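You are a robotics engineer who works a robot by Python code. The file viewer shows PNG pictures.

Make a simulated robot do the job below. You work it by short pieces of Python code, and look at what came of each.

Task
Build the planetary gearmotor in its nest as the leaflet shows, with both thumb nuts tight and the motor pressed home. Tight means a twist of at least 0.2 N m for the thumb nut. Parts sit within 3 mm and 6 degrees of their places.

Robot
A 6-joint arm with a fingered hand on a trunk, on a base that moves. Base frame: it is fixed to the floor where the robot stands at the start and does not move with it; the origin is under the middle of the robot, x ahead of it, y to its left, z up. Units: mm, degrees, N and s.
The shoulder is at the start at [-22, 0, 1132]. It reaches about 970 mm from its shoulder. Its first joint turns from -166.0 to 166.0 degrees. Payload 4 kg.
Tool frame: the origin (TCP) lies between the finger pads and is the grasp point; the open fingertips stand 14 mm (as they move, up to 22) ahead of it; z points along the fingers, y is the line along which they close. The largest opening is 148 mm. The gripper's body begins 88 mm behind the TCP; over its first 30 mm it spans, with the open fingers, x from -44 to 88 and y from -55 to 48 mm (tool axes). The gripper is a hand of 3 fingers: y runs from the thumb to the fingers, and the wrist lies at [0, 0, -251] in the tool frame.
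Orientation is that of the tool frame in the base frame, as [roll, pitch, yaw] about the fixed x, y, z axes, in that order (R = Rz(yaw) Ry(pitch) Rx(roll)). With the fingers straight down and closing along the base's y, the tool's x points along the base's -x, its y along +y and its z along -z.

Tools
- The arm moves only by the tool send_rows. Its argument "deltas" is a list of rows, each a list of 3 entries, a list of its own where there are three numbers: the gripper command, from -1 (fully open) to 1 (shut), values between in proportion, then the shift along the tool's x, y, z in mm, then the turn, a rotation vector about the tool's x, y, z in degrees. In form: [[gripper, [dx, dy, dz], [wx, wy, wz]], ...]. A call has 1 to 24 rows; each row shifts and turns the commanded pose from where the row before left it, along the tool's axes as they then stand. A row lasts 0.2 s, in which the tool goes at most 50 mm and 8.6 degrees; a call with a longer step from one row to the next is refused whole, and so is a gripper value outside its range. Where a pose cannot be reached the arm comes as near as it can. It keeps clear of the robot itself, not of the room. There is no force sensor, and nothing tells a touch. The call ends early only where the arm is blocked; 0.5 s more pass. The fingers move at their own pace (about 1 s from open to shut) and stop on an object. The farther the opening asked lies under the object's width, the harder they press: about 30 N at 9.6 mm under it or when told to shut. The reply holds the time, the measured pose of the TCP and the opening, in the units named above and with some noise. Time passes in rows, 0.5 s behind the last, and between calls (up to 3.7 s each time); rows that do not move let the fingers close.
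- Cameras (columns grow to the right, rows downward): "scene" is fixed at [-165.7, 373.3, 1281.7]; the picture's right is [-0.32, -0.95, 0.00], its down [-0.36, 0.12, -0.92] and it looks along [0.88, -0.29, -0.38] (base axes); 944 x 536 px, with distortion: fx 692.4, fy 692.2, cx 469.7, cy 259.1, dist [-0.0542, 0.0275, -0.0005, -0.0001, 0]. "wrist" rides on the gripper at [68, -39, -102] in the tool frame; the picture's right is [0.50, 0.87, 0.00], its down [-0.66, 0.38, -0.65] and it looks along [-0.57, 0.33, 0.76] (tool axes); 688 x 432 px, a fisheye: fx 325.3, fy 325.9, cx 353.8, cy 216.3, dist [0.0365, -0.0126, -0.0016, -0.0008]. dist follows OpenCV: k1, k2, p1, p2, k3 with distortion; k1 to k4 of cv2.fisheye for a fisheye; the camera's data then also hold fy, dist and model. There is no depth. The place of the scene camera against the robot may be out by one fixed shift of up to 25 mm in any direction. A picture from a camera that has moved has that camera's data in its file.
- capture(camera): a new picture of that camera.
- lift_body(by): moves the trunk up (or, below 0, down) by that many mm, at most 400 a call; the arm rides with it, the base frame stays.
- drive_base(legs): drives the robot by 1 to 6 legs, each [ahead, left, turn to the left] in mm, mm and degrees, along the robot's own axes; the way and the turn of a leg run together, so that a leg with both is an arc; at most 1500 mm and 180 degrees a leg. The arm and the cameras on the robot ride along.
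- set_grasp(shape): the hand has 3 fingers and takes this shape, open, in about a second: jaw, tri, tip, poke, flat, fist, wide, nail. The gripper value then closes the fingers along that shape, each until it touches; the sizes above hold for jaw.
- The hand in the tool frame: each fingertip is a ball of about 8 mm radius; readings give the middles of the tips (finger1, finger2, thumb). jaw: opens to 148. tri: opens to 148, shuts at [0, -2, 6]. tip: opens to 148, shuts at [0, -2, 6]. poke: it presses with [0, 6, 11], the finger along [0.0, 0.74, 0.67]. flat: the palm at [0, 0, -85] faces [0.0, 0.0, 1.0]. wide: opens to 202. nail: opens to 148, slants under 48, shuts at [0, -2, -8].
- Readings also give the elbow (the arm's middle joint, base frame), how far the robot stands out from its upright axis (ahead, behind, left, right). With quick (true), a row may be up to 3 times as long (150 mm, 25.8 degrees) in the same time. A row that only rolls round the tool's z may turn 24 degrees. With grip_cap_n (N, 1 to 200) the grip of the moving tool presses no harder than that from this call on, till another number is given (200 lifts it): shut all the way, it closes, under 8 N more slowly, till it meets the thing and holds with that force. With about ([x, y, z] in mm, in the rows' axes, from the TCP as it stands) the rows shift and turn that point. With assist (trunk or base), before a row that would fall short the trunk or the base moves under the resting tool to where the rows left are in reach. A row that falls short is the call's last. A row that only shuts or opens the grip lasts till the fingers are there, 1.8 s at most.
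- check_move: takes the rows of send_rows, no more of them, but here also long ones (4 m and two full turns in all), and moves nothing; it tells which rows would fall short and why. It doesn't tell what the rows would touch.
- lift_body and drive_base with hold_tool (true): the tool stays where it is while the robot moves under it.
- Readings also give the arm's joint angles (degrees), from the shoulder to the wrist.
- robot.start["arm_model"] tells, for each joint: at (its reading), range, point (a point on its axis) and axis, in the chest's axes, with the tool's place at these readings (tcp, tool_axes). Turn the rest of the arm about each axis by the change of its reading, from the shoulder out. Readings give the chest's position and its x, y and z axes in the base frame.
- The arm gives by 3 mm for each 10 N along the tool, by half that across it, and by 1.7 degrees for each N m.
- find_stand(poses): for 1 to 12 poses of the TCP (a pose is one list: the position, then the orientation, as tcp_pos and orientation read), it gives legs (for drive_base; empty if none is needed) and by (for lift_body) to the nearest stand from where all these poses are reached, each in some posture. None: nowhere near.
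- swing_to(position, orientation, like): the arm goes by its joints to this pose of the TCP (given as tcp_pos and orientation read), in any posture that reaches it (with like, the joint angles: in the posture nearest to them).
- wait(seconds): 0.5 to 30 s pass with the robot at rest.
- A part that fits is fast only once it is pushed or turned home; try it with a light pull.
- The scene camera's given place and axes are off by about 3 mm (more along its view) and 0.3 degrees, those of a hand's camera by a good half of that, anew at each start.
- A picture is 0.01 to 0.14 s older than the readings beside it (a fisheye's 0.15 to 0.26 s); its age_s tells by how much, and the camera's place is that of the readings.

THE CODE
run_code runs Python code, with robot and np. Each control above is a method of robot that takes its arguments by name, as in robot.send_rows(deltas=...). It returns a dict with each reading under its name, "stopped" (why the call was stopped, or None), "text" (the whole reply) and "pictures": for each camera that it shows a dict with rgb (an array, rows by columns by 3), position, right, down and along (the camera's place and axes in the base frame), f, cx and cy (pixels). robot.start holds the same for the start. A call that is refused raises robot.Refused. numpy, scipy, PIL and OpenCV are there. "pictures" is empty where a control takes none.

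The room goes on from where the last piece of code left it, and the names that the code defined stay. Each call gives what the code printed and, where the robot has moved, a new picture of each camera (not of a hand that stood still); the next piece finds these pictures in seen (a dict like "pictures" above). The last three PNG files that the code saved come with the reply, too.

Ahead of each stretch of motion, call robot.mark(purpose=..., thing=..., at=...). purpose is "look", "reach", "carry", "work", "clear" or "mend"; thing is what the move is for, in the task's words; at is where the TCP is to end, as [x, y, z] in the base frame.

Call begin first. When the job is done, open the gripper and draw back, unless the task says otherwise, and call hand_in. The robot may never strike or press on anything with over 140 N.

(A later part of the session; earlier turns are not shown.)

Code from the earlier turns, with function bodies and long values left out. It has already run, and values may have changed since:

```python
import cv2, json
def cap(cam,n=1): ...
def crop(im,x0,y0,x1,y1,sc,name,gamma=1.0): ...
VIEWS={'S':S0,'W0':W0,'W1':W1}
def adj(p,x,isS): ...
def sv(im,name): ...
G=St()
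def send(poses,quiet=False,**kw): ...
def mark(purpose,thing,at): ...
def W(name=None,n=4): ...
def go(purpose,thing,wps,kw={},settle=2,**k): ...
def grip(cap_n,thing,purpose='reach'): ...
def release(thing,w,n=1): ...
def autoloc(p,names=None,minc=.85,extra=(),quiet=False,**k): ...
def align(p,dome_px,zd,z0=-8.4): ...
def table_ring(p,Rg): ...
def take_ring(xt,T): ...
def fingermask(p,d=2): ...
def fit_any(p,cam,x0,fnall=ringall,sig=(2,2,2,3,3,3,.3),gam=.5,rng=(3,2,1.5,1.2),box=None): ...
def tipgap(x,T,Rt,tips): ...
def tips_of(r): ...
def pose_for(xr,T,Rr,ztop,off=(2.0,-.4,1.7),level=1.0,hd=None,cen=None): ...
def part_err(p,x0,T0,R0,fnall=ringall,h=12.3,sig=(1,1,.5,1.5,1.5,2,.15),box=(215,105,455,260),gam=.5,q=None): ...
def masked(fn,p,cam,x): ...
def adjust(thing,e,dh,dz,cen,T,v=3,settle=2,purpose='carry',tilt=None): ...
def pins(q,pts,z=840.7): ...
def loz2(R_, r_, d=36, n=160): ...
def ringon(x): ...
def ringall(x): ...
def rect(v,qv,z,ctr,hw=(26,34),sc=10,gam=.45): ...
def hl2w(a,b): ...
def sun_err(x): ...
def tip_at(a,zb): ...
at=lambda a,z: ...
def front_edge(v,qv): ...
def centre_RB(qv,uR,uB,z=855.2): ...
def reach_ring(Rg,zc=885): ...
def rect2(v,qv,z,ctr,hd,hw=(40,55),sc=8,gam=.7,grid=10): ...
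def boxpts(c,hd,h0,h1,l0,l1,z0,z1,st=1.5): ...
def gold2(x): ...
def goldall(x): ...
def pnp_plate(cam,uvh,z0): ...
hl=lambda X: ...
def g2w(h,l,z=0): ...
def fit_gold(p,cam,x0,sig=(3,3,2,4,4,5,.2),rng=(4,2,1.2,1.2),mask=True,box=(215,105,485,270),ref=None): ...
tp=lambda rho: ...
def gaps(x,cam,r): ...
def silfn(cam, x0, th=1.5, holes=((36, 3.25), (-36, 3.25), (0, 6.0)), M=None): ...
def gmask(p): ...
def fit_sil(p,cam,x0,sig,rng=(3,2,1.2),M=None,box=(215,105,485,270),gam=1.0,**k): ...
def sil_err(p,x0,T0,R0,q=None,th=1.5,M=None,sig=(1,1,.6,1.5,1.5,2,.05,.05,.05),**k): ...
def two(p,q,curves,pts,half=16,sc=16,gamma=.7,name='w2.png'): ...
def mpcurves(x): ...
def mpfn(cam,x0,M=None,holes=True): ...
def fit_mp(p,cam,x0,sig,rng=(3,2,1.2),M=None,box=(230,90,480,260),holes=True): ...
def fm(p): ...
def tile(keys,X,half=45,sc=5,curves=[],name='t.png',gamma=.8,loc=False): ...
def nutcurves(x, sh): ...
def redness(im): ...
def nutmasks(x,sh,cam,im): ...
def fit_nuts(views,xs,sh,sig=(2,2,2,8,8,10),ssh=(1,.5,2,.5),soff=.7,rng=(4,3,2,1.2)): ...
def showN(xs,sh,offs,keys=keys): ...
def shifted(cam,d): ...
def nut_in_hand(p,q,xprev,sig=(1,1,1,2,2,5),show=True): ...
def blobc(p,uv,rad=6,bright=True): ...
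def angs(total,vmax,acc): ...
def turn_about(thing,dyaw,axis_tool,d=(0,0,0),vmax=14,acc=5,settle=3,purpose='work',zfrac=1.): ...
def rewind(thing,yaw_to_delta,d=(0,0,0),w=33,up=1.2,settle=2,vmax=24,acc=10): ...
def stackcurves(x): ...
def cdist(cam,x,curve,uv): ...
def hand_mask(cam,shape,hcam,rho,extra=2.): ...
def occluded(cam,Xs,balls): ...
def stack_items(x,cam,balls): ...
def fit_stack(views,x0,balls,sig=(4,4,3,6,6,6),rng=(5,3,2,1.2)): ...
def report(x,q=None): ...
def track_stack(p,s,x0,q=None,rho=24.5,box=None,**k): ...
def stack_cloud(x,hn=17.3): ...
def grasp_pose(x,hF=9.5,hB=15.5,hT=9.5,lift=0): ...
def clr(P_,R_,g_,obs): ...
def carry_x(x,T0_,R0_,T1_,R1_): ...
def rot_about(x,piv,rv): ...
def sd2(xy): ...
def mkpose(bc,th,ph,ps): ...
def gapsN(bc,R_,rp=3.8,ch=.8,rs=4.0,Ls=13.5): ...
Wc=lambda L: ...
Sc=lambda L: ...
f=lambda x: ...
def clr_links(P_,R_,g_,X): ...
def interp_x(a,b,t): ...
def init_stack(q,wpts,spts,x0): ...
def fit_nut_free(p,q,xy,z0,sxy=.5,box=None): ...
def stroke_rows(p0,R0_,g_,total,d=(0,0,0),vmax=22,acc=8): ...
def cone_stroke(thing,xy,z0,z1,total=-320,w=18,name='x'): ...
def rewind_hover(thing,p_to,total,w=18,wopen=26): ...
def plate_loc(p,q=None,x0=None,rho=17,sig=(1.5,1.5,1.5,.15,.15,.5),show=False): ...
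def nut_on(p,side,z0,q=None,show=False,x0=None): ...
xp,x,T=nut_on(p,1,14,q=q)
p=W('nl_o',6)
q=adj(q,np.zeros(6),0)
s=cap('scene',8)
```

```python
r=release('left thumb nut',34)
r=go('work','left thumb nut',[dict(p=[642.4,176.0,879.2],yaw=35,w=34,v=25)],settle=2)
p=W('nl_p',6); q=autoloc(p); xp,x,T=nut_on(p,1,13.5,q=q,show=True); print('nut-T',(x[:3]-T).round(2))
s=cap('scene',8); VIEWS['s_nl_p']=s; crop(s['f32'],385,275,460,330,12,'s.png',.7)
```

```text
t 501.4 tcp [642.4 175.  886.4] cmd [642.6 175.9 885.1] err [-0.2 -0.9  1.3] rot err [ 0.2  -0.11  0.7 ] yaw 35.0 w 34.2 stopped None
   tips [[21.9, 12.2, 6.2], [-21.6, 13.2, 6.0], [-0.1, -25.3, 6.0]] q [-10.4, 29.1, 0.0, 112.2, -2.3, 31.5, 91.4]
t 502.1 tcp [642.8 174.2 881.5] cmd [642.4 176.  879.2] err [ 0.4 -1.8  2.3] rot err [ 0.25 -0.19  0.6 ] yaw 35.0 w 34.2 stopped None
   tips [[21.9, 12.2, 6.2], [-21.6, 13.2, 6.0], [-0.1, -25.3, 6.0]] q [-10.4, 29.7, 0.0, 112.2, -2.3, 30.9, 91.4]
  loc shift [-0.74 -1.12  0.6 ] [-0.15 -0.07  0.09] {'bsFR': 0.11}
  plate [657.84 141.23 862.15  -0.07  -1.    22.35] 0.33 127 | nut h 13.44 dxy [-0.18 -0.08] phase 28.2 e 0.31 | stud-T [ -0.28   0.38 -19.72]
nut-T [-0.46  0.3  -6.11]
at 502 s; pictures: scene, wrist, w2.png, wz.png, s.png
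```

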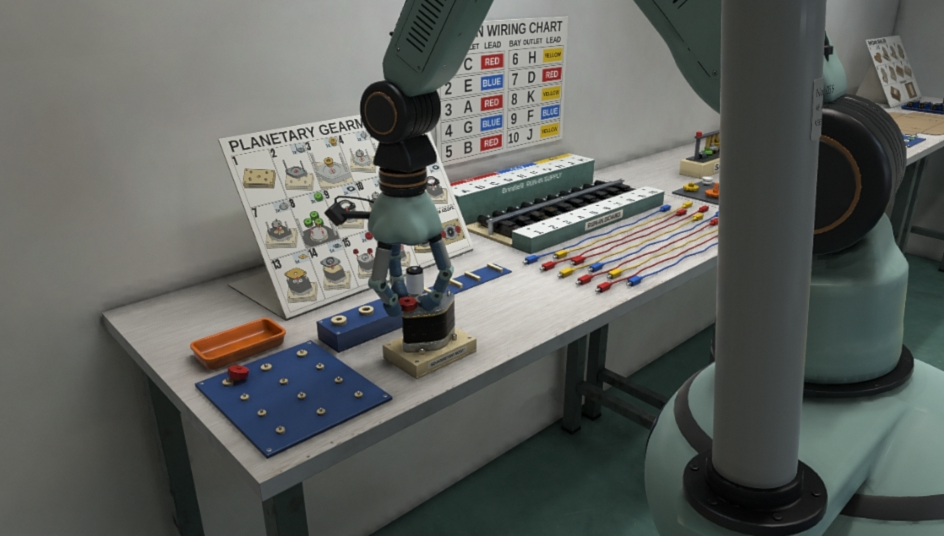

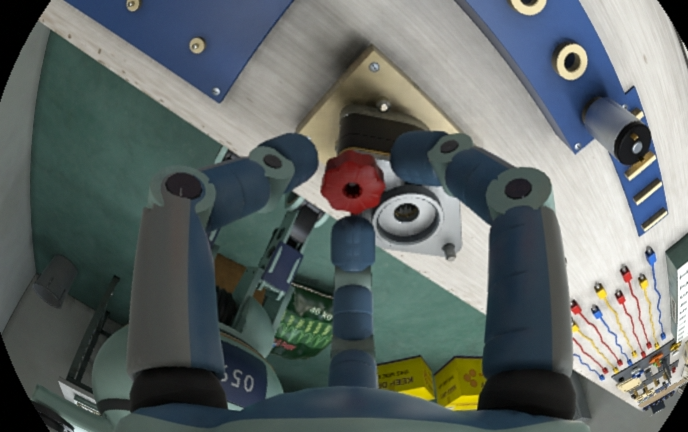

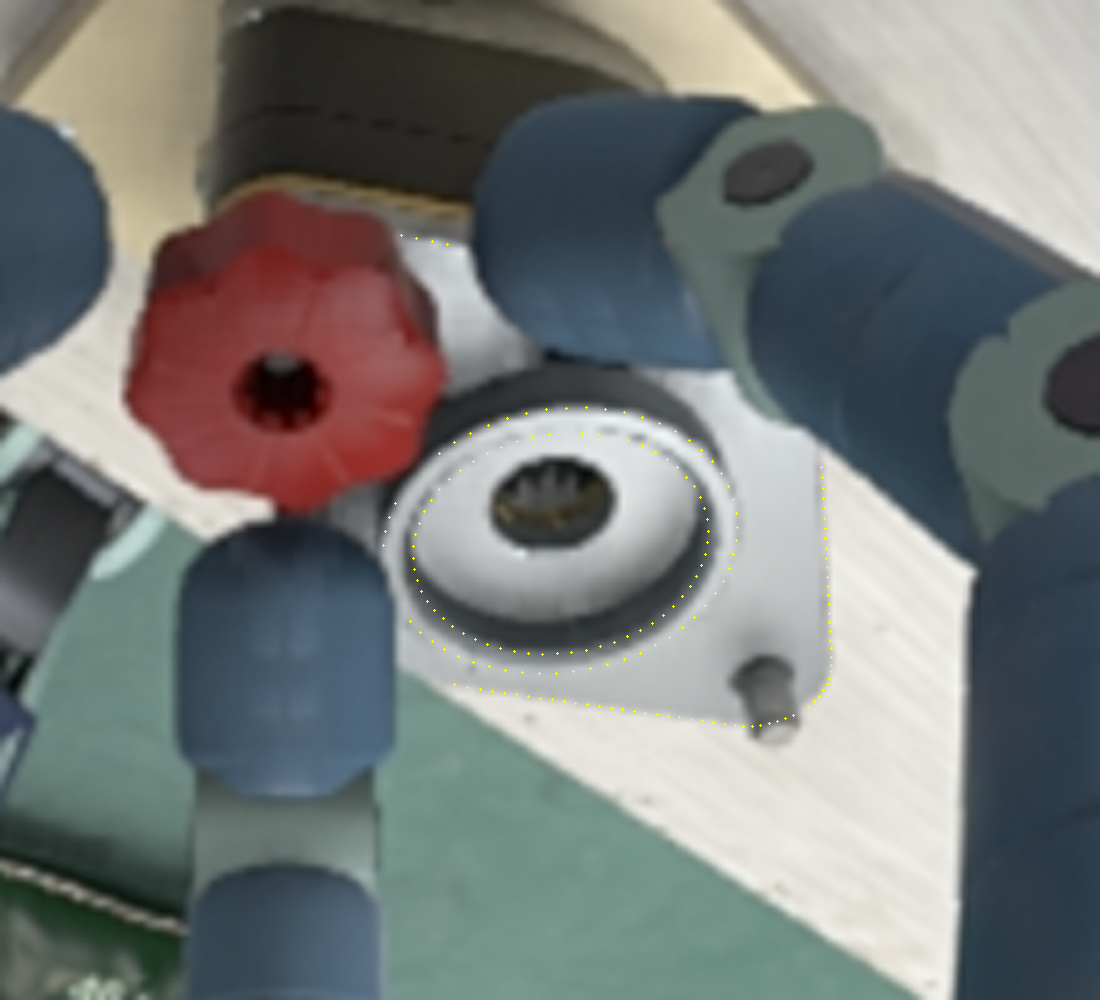

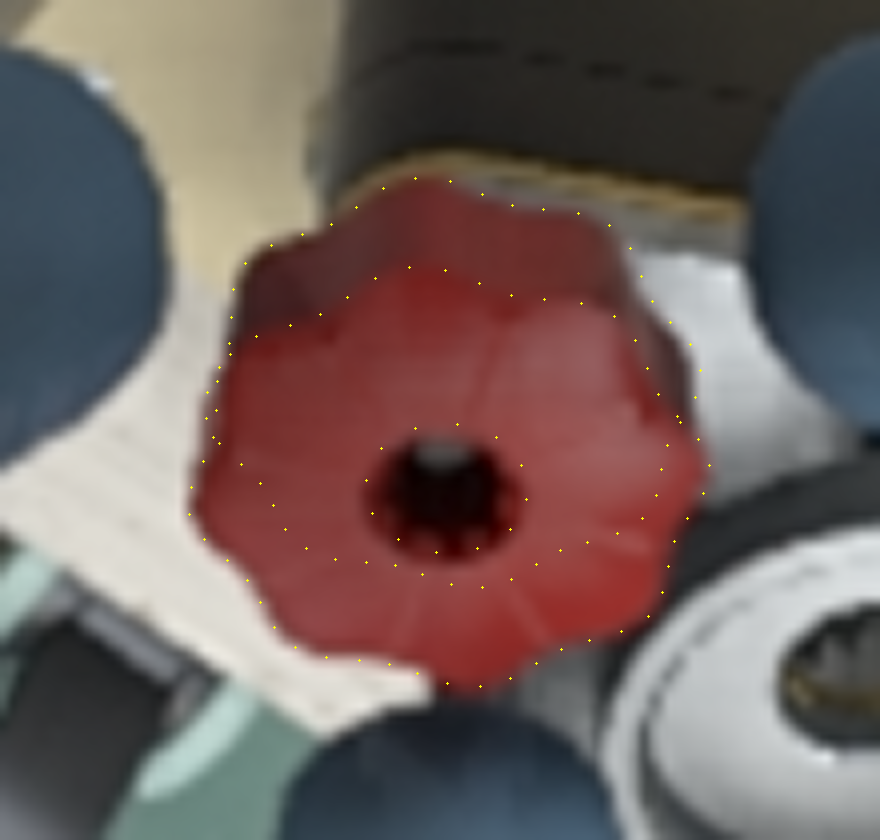

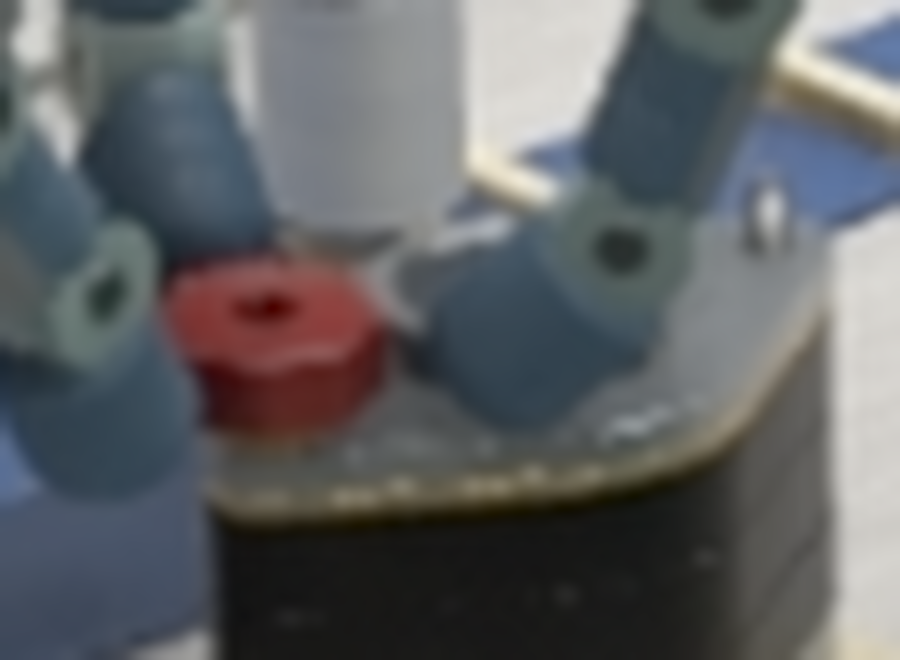

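```python
mark('work','left thumb nut',[642.1,176.2,877.5])
r=send([(np.array([642.1,176.2,877.5]),G.R.copy(),G.g)],quiet=True)
r=grip(24,'left thumb nut','work')
p=W('nl_q',4); q=autoloc(p); xp,x,T=nut_on(p,1,13.5,q=q); print('nut-T',(x[:3]-T).round(2))
r=turn_about('left thumb nut',-27,(0,-.5),vmax=6,acc=3,settle=2)
p=W('nl_r',6); q=autoloc(p); xp,x,T=nut_on(p,1,13.5,q=q,show=True); print('nut-T',(x[:3]-T).round(2))
s=cap('scene',8); crop(s['f32'],375,265,480,375,9,'s.png',.7)
```

```text
t 503.9 tcp [643.  176.2 879.2] cmd [642.1 176.2 877.5] err [0.9 0.  1.7] rot err [ 0.2  -0.11  0.6 ] yaw 35.0 w 22.3 stopped None
   tips [[15.3, 8.7, 5.1], [-16.6, 10.1, 5.1], [-0.3, -18.4, 5.9]] q [-10.4, 30.1, 0.0, 112.1, -2.3, 30.6, 91.4]
  loc shift [-0.57 -0.63  0.19] [-0.1  -0.08  0.06] {'bsFR': 0.08}
  plate [657.95 139.15 860.12  -0.91   1.49  21.78] 0.38 93 | nut h 14.93 dxy [-1.79  0.78] phase 27.2 e 0.37 | stud-T [  0.74  -1.96 -19.84]
nut-T [-1.05 -1.18 -4.52]
t 506.4 tcp [643.1 175.5 877.1] cmd [641.88 176.11 877.5 ] err [ 1.22 -0.61 -0.4 ] rot err [0.  0.  0.5] yaw 8.0 w 22.5 stopped None
   tips [[15.3, 8.7, 5.1], [-16.6, 10.1, 5.1], [-0.2, -16.0, 6.1]] q [-10.4, 30.2, 0.0, 111.9, -2.3, 30.8, 118.4]
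  loc shift [ 0.04 -0.13  0.29] [-0.01 -0.01  0.04] {'bsFR': 0.03, 'matFL': 0.03}
  plate [659.13 142.74 863.37  -0.1    0.55  25.82] 0.47 36 | nut h 13.08 dxy [-0.6  -0.11] phase 1.6 e 0.31 | stud-T [ -0.45   0.09 -16.36]
nut-T [-1.05 -0.03 -3.29]
at 506 s; pictures: scene, wrist, w2.png, wz.png, s.png
```

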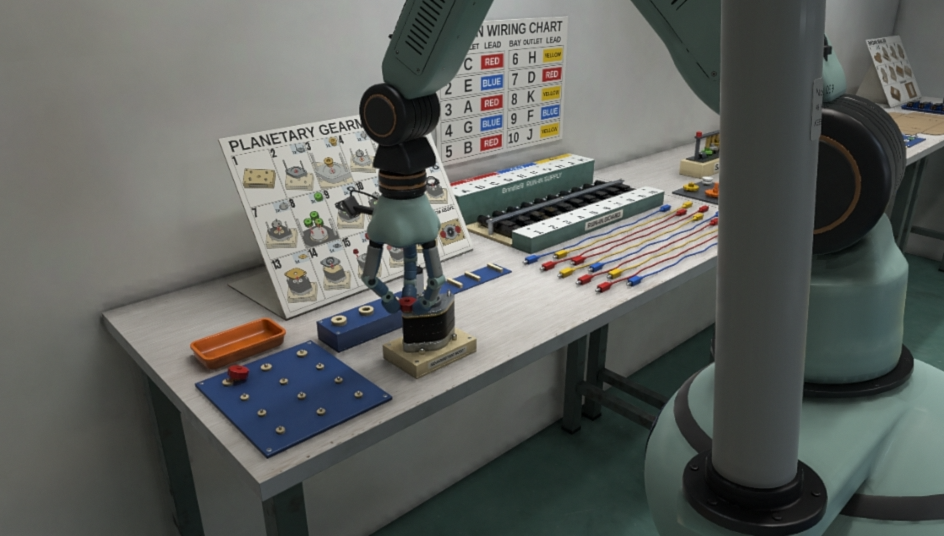

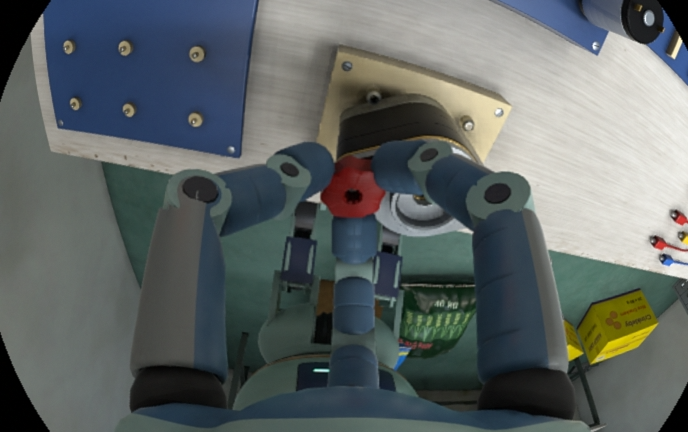

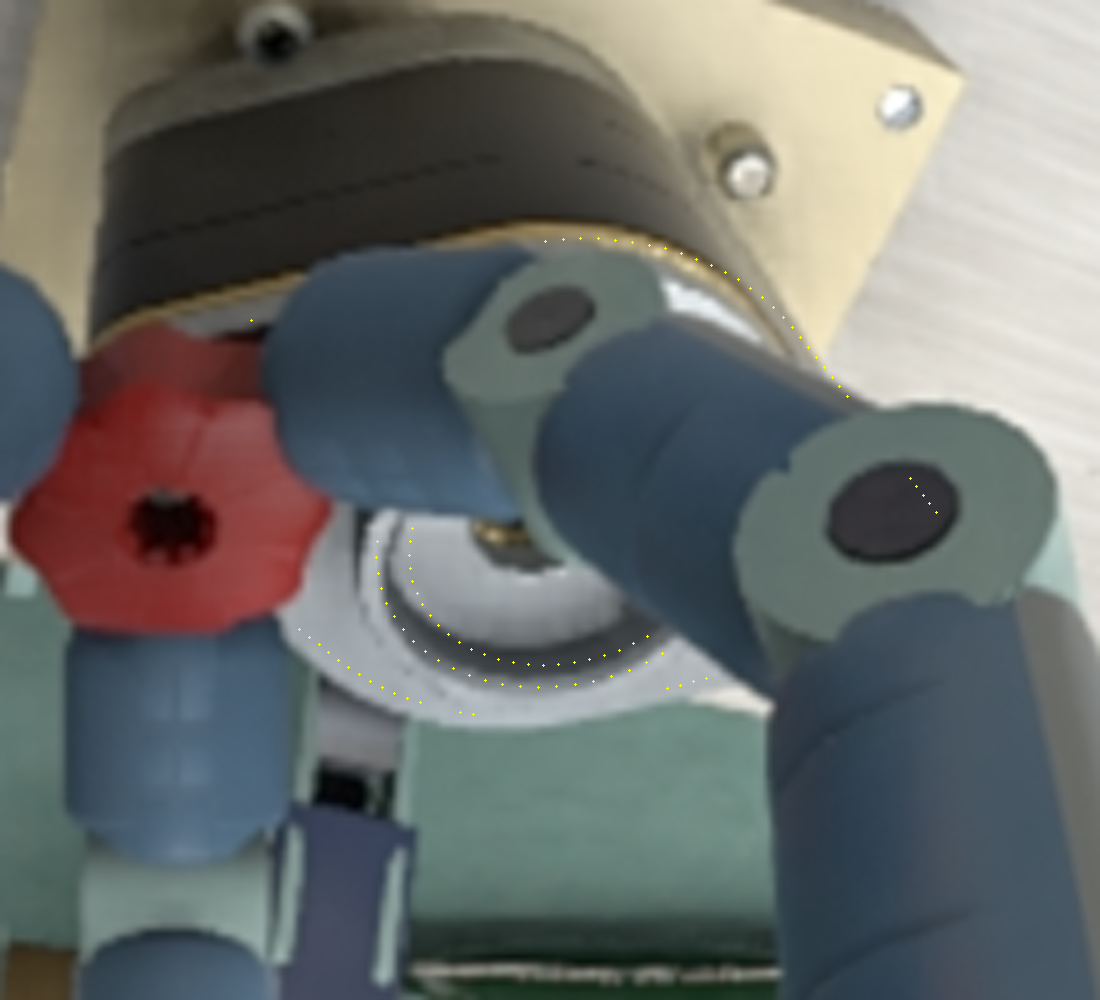

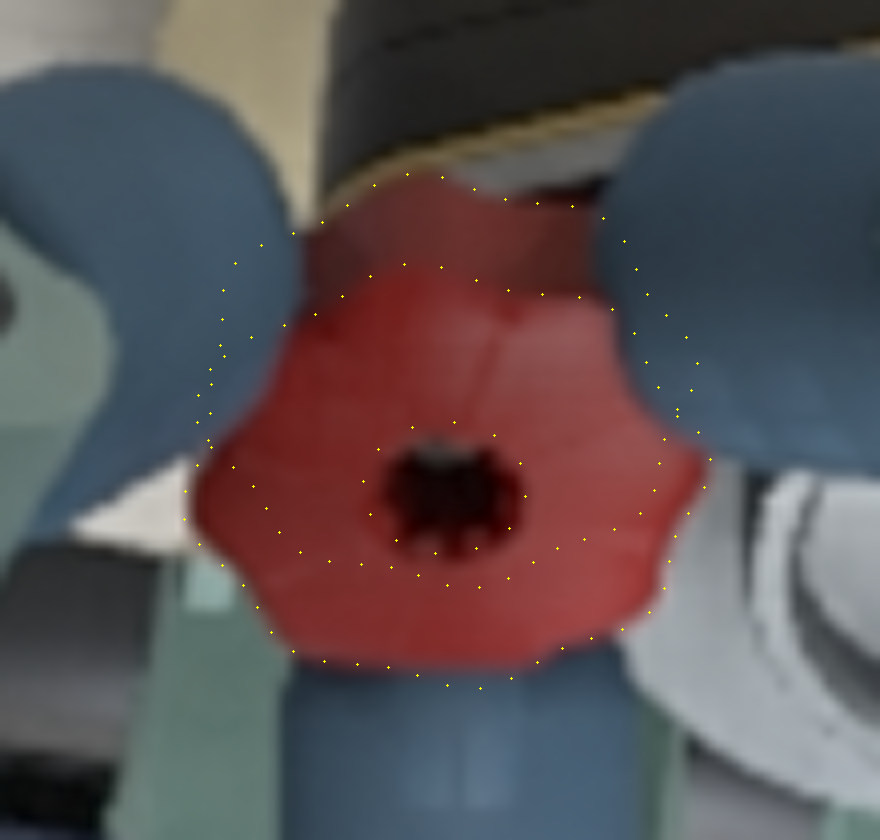

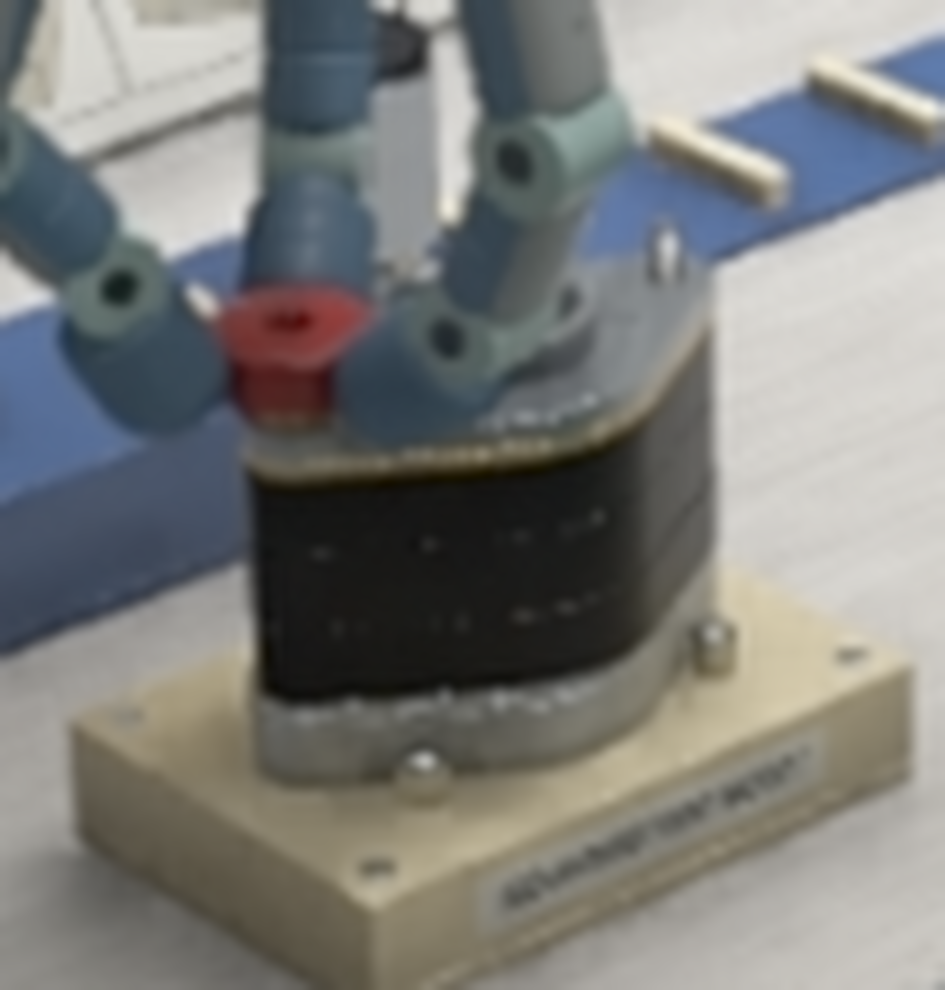

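```python
s=cap('scene',24); VIEWS['s_nl_r']=s
ks=['s_nl_e','s_nl_h','s_nl_j','s_nl_o','s_nl_p','s_nl_r']
for k in ks:
    im=VIEWS[k]['f32']; R_=im[296:305,403:412,0]; w_=np.clip(np.percentile(R_,75)*.75-R_,0,None)
    c=im[305:317,405:410].mean(1); gb=c[:,1]-c[:,2]
    print(k,'G-B',gb.round(0),'G',c[:,1].round(0),'R-G',(c[:,0]-c[:,1]).round(0))
    print('     hole col R',im[295:305,406:409,0].mean(1).round(0))
a=[cv2.resize(np.clip(VIEWS[k]['f32'][293:320,396:424],0,255),None,fx=18,fy=18,interpolation=cv2.INTER_CUBIC) for k in ks]
sv((255*(np.clip(np.vstack([np.hstack(a[:3]),np.hstack(a[3:])]),0,255)/255)**.7).astype(np.uint8),'s.png')
crop(s['f32'],218,355,258,392,24,'s2.png',.7)
```

```text
s_nl_e G-B [ 0.  1.  2.  4.  8.  9.  6.  2. -0.  2.  8. 15.] G [12. 14. 15. 19. 33. 41. 39. 48. 53. 55. 61. 75.] R-G [34. 35. 35. 31. 23. 12.  4. -1. -2. -1.  2.  6.]
     hole col R [66. 64. 54. 40. 41. 58. 68. 75. 71. 49.]
s_nl_h G-B [-0.  1.  1.  3.  7. 11.  9.  5.  1.  3. 10. 17.] G [13. 14. 15. 16. 24. 46. 46. 49. 56. 59. 65. 79.] R-G [30. 33. 34. 32. 25. 16.  6.  1. -2. -1.  3.  7.]
     hole col R [62. 69. 64. 48. 40. 47. 63. 70. 70. 48.]
s_nl_j G-B [ 1.  1.  1.  2.  4.  7.  9.  6.  2.  3.  9. 15.] G [19. 13. 15. 16. 18. 28. 43. 45. 50. 52. 59. 75.] R-G [46. 43. 42. 42. 38. 28. 15.  4. -1. -1.  2.  6.]
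     hole col R [ 57.  80.  94.  86.  64.  55.  82. 101. 112. 104.]
s_nl_o G-B [-1. -0.  0.  1.  2.  5.  9.  9.  6.  3.  6. 11.] G [37. 17. 13. 14. 16. 20. 32. 40. 46. 53. 59. 71.] R-G [38. 36. 36. 36. 35. 31. 22. 10.  2. -1.  1.  4.]
     hole col R [21. 40. 68. 77. 59. 39. 47. 69. 79. 86.]
s_nl_p G-B [ 1.  1.  1.  1.  2.  5.  9.  9.  6.  4.  6. 12.] G [35. 16. 13. 15. 15. 18. 29. 39. 44. 50. 55. 66.] R-G [49. 42. 39. 37. 35. 30. 21. 10.  3. -0.  1.  4.]
     hole col R [ 41.  61.  98. 108.  80.  51.  59.  86.  95.  99.]
s_nl_r G-B [ 1.  1.  1.  1.  2.  4.  7.  7.  4.  3.  5. 11.] G [30. 15. 13. 15. 16. 20. 30. 33. 41. 52. 58. 67.] R-G [44. 37. 34. 32. 31. 26. 18.  9.  2. -1. -0.  3.]
     hole col R [47. 56. 78. 87. 74. 54. 60. 81. 88. 90.]
at 506 s; pictures: s.png, s2.png
```

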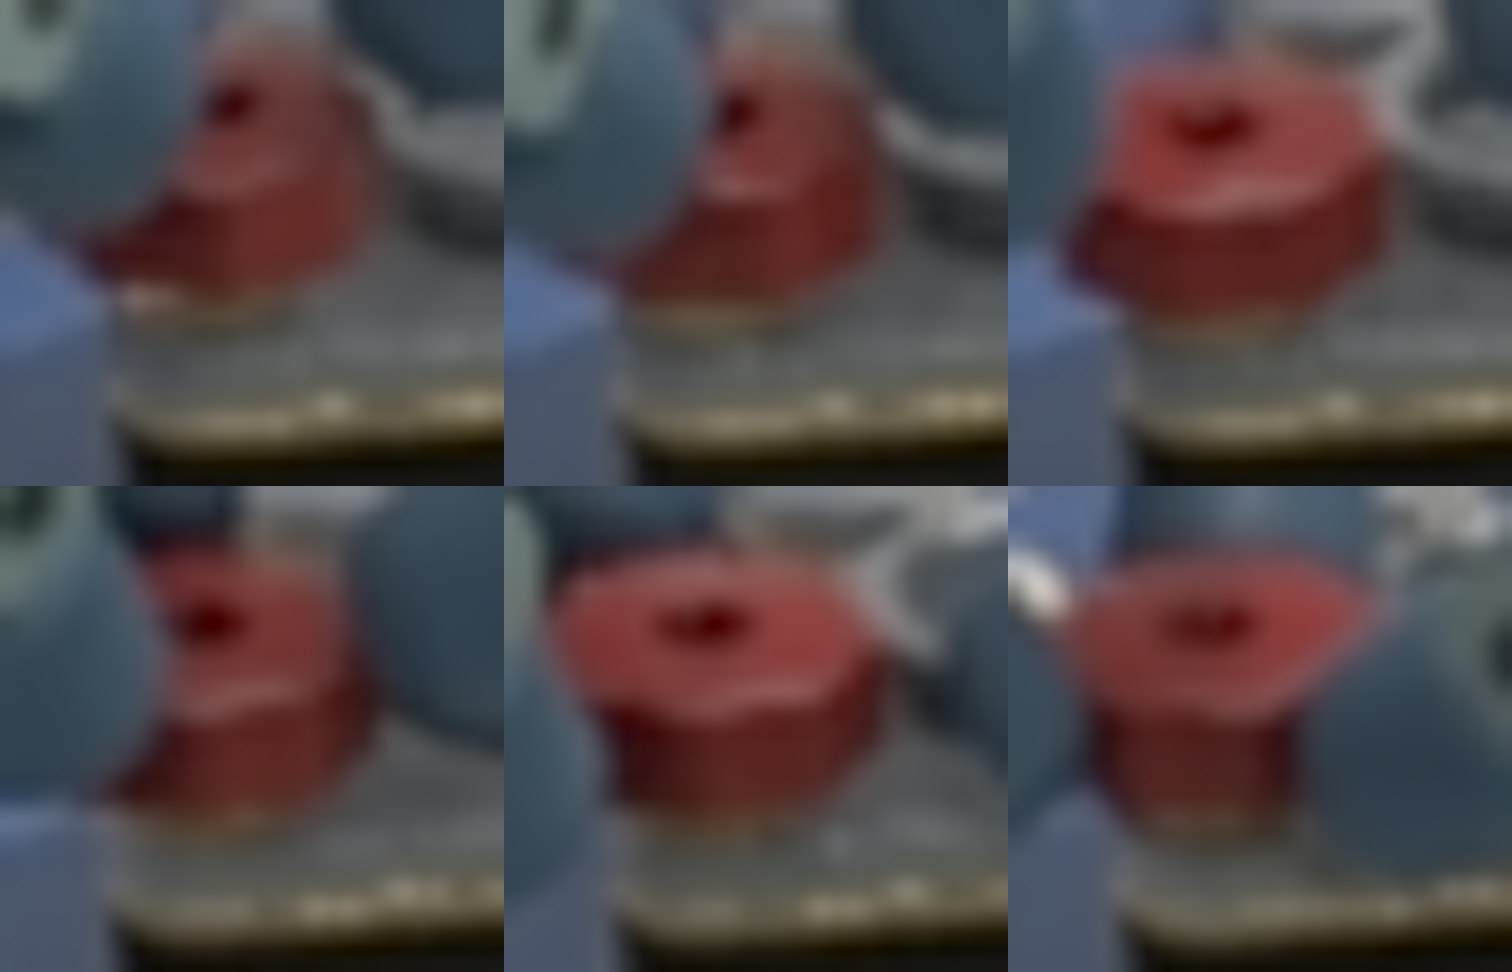

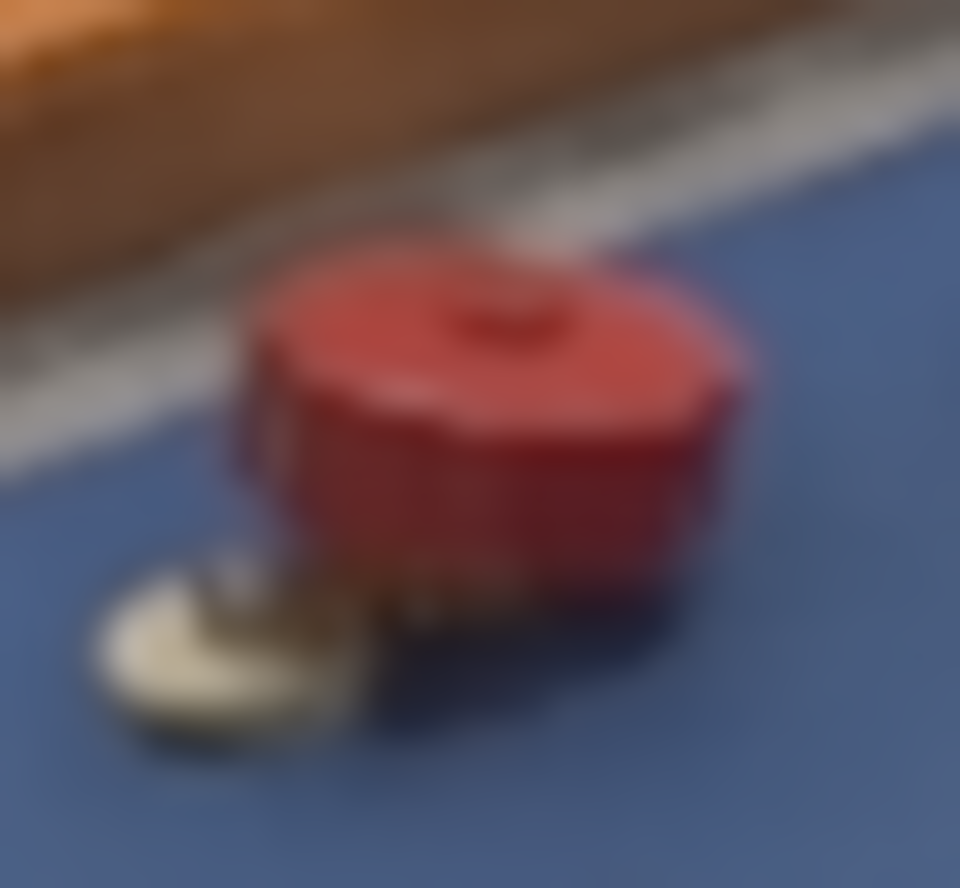

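```python
r=release('left thumb nut',32)
r=go('work','left thumb nut',[dict(p=[642.2,175.9,893.0],R=G.R.copy(),w=32,v=50)],settle=0)
r=rewind_hover('left thumb nut',[642.3,175.9,893.0],277,w=14,wopen=30)
p=W('nl_s',6)
r=cone_stroke('left thumb nut',(642.3,175.9),885.3,885.0,total=-250,w=14)
p=W('nl_t',6)
s=cap('scene',16); VIEWS['s_nl_t']=s; crop(s['f32'],375,265,480,375,9,'s.png',.7)
crop(p['f32'],280,110,470,260,6,'wz.png',.8)
```

```text
t 508.3 tcp [641.3 176.9 879.2] cmd [641.88 176.11 877.5 ] err [-0.58  0.79  1.7 ] rot err [0.  0.  0.4] yaw 8.0 w 32.5 stopped None
   tips [[19.8, 12.1, 5.5], [-20.0, 12.2, 5.8], [0.2, -24.3, 6.4]] q [-10.5, 30.1, 0.0, 112.0, -2.3, 30.7, 118.6]
t 509.0 tcp [641.2 175.4 895.4] cmd [642.2 175.9 893. ] err [-1.  -0.5  2.4] rot err [0.1  0.01 0.4 ] yaw 8.0 w 32.5 stopped None
   tips [[19.8, 12.1, 5.5], [-20.0, 12.2, 5.8], [0.2, -24.3, 6.4]] q [-10.5, 28.1, 0.0, 112.0, -2.2, 32.6, 118.5]
t 512.5 tcp [641.6 175.2 895.1] cmd [642.3 175.9 893. ] err [-0.7 -0.7  2.1] rot err [-0.17 -0.15  0.8 ] yaw 285.0 w 14.7 stopped None
   tips [[13.3, 6.1, 6.5], [-13.1, 7.6, 5.5], [0.3, -14.3, 6.5]] q [-10.5, 28.3, 0.0, 111.8, -2.5, 32.9, -158.4]
t 513.3 tcp [642.8 175.1 890.5] cmd [642.3 175.9 885.3] err [ 0.5 -0.8  5.2] rot err [-0.1  -0.03  0.6 ] yaw 285.0 w 15.5 stopped None
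   tips [[13.2, 6.6, 4.6], [-13.1, 6.6, 4.5], [0.3, -14.3, 6.5]] q [-10.5, 28.8, 0.0, 111.9, -2.5, 32.3, -158.3]
t 517.0 tcp [642.9 173.9 889.8] cmd [642.3 175.9 885. ] err [ 0.6 -2.   4.8] rot err [ 0.01 -0.36  0.5 ] yaw 35.0 w 13.5 stopped None
   tips [[12.4, 6.9, 5.9], [-12.7, 7.1, 5.5], [0.0, -18.7, 6.8]] q [-10.5, 28.7, 0.0, 112.1, -3.0, 31.8, 92.2]
at 517 s; pictures: scene, wrist, s.png, wz.png
```

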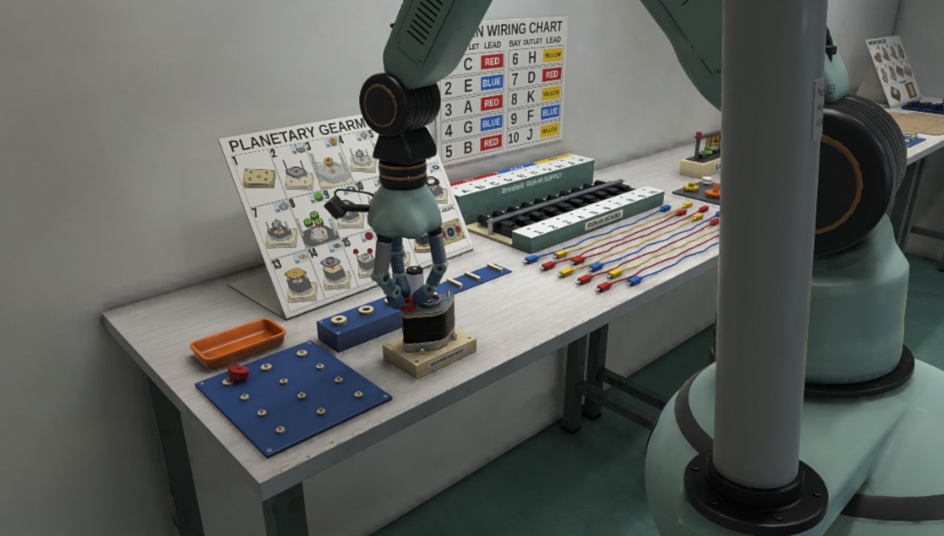

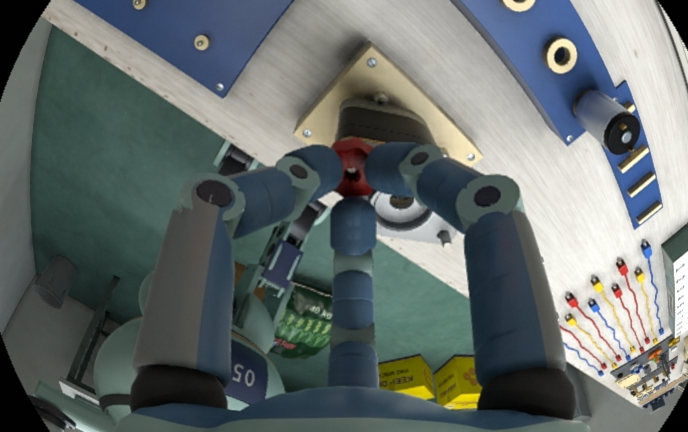

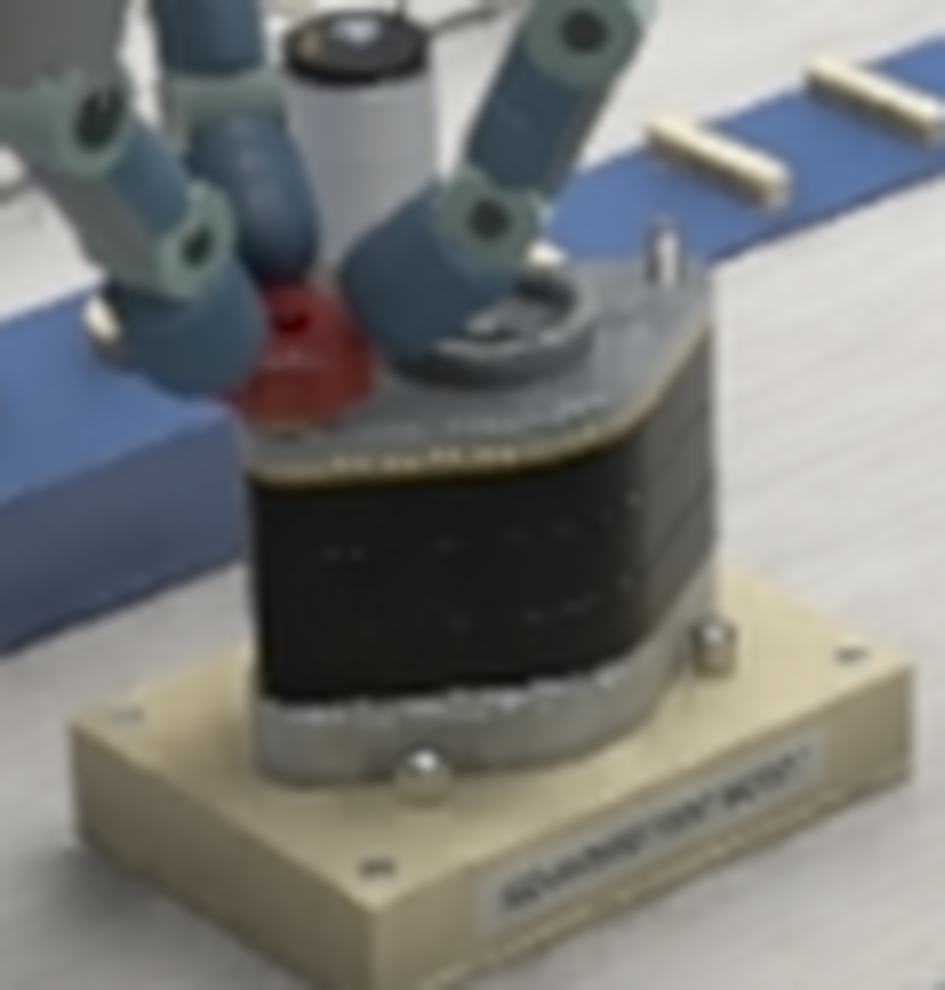

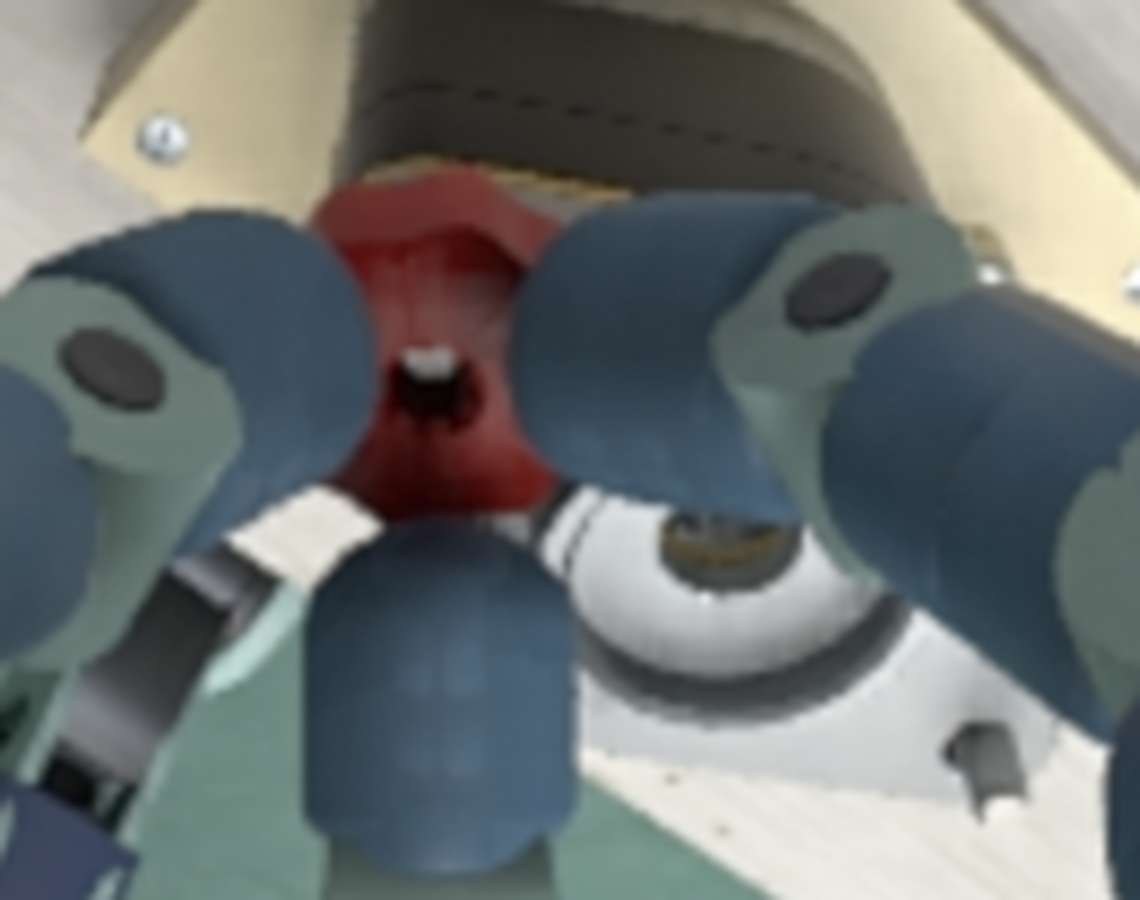

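```python
r=release('left thumb nut',34)
r=go('work','left thumb nut',[dict(p=[642.1,176.0,878.5],yaw=35,w=34,v=25)],settle=2)
p=W('nl_u',6); q=autoloc(p); xp,x,T=nut_on(p,1,13.5,q=q,show=False); print('nut-T',(x[:3]-T).round(2))
s=cap('scene',16); VIEWS['s_nl_u']=s
for k in ['s_nl_p','s_nl_u']:
    im=VIEWS[k]['f32']; c=im[305:320,405:410].mean(1); gb=c[:,1]-c[:,2]
    print(k,'G-B',gb.round(0),'G',c[:,1].round(0),'R-G',(c[:,0]-c[:,1]).round(0)); print('     hole col R',im[295:305,406:409,0].mean(1).round(0))
a=[cv2.resize(np.clip(VIEWS[k]['f32'][130:260,300:470],0,255),None,fx=5,fy=5,interpolation=cv2.INTER_LANCZOS4) for k in ['nl_k','nl_p','nl_u']]
sv((255*(np.clip(np.vstack([np.hstack(a[:2]),np.hstack([a[2],a[2]*0])]),0,255)/255)**.7).astype(np.uint8),'t.png')
```

```text
t 517.9 tcp [642.9 175.4 886.7] cmd [642.3 175.9 885. ] err [ 0.6 -0.5  1.7] rot err [-0.13 -0.34  0.4 ] yaw 35.0 w 34.9 stopped None
   tips [[22.0, 13.1, 6.0], [-21.4, 13.3, 6.1], [-0.3, -24.7, 5.4]] q [-10.6, 29.1, 0.0, 112.1, -3.0, 31.5, 92.4]
t 518.6 tcp [642.1 175.6 882. ] cmd [642.1 176.  878.5] err [ 0.  -0.4  3.5] rot err [-0.13 -0.34  0.4 ] yaw 35.0 w 34.0 stopped None
   tips [[19.9, 12.7, 6.3], [-21.4, 13.3, 6.1], [-0.3, -24.7, 5.4]] q [-10.6, 29.8, 0.0, 112.1, -3.1, 30.8, 92.5]
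  loc shift [-0.52 -0.63  0.22] [-0.1  -0.07  0.06] {'bsFR': 0.08}
  plate [657.59 138.22 858.78  -1.13   1.48  21.88] 0.41 116 | nut h 15.52 dxy [-1.05  1.58] phase 9.3 e 0.37 | stud-T [  0.07  -2.19 -22.63]
nut-T [-0.98 -0.61 -6.59]
s_nl_p G-B [ 1.  1.  1.  1.  2.  5.  9.  9.  6.  4.  6. 12. 13.  9.  4.] G [35. 16. 13. 15. 15. 18. 29. 39. 44. 50. 55. 66. 54. 22.  6.] R-G [49. 42. 39. 37. 35. 30. 21. 10.  3. -0.  1.  4.  6.  4.  2.]
     hole col R [ 41.  61.  98. 108.  80.  51.  59.  86.  95.  99.]
s_nl_u G-B [ 1.  1.  2.  2.  3.  4.  6.  7.  4.  2.  3.  9. 14. 12.  6.] G [40. 20. 16. 17. 18. 19. 27. 37. 42. 49. 53. 61. 66. 35.  9.] R-G [44. 38. 35. 34. 34. 30. 23. 12.  4. -0. -0.  3.  5.  5.  3.]
     hole col R [ 39.  47.  90. 111.  97.  64.  55.  79.  89.  98.]
at 519 s; pictures: scene, wrist, t.png
```

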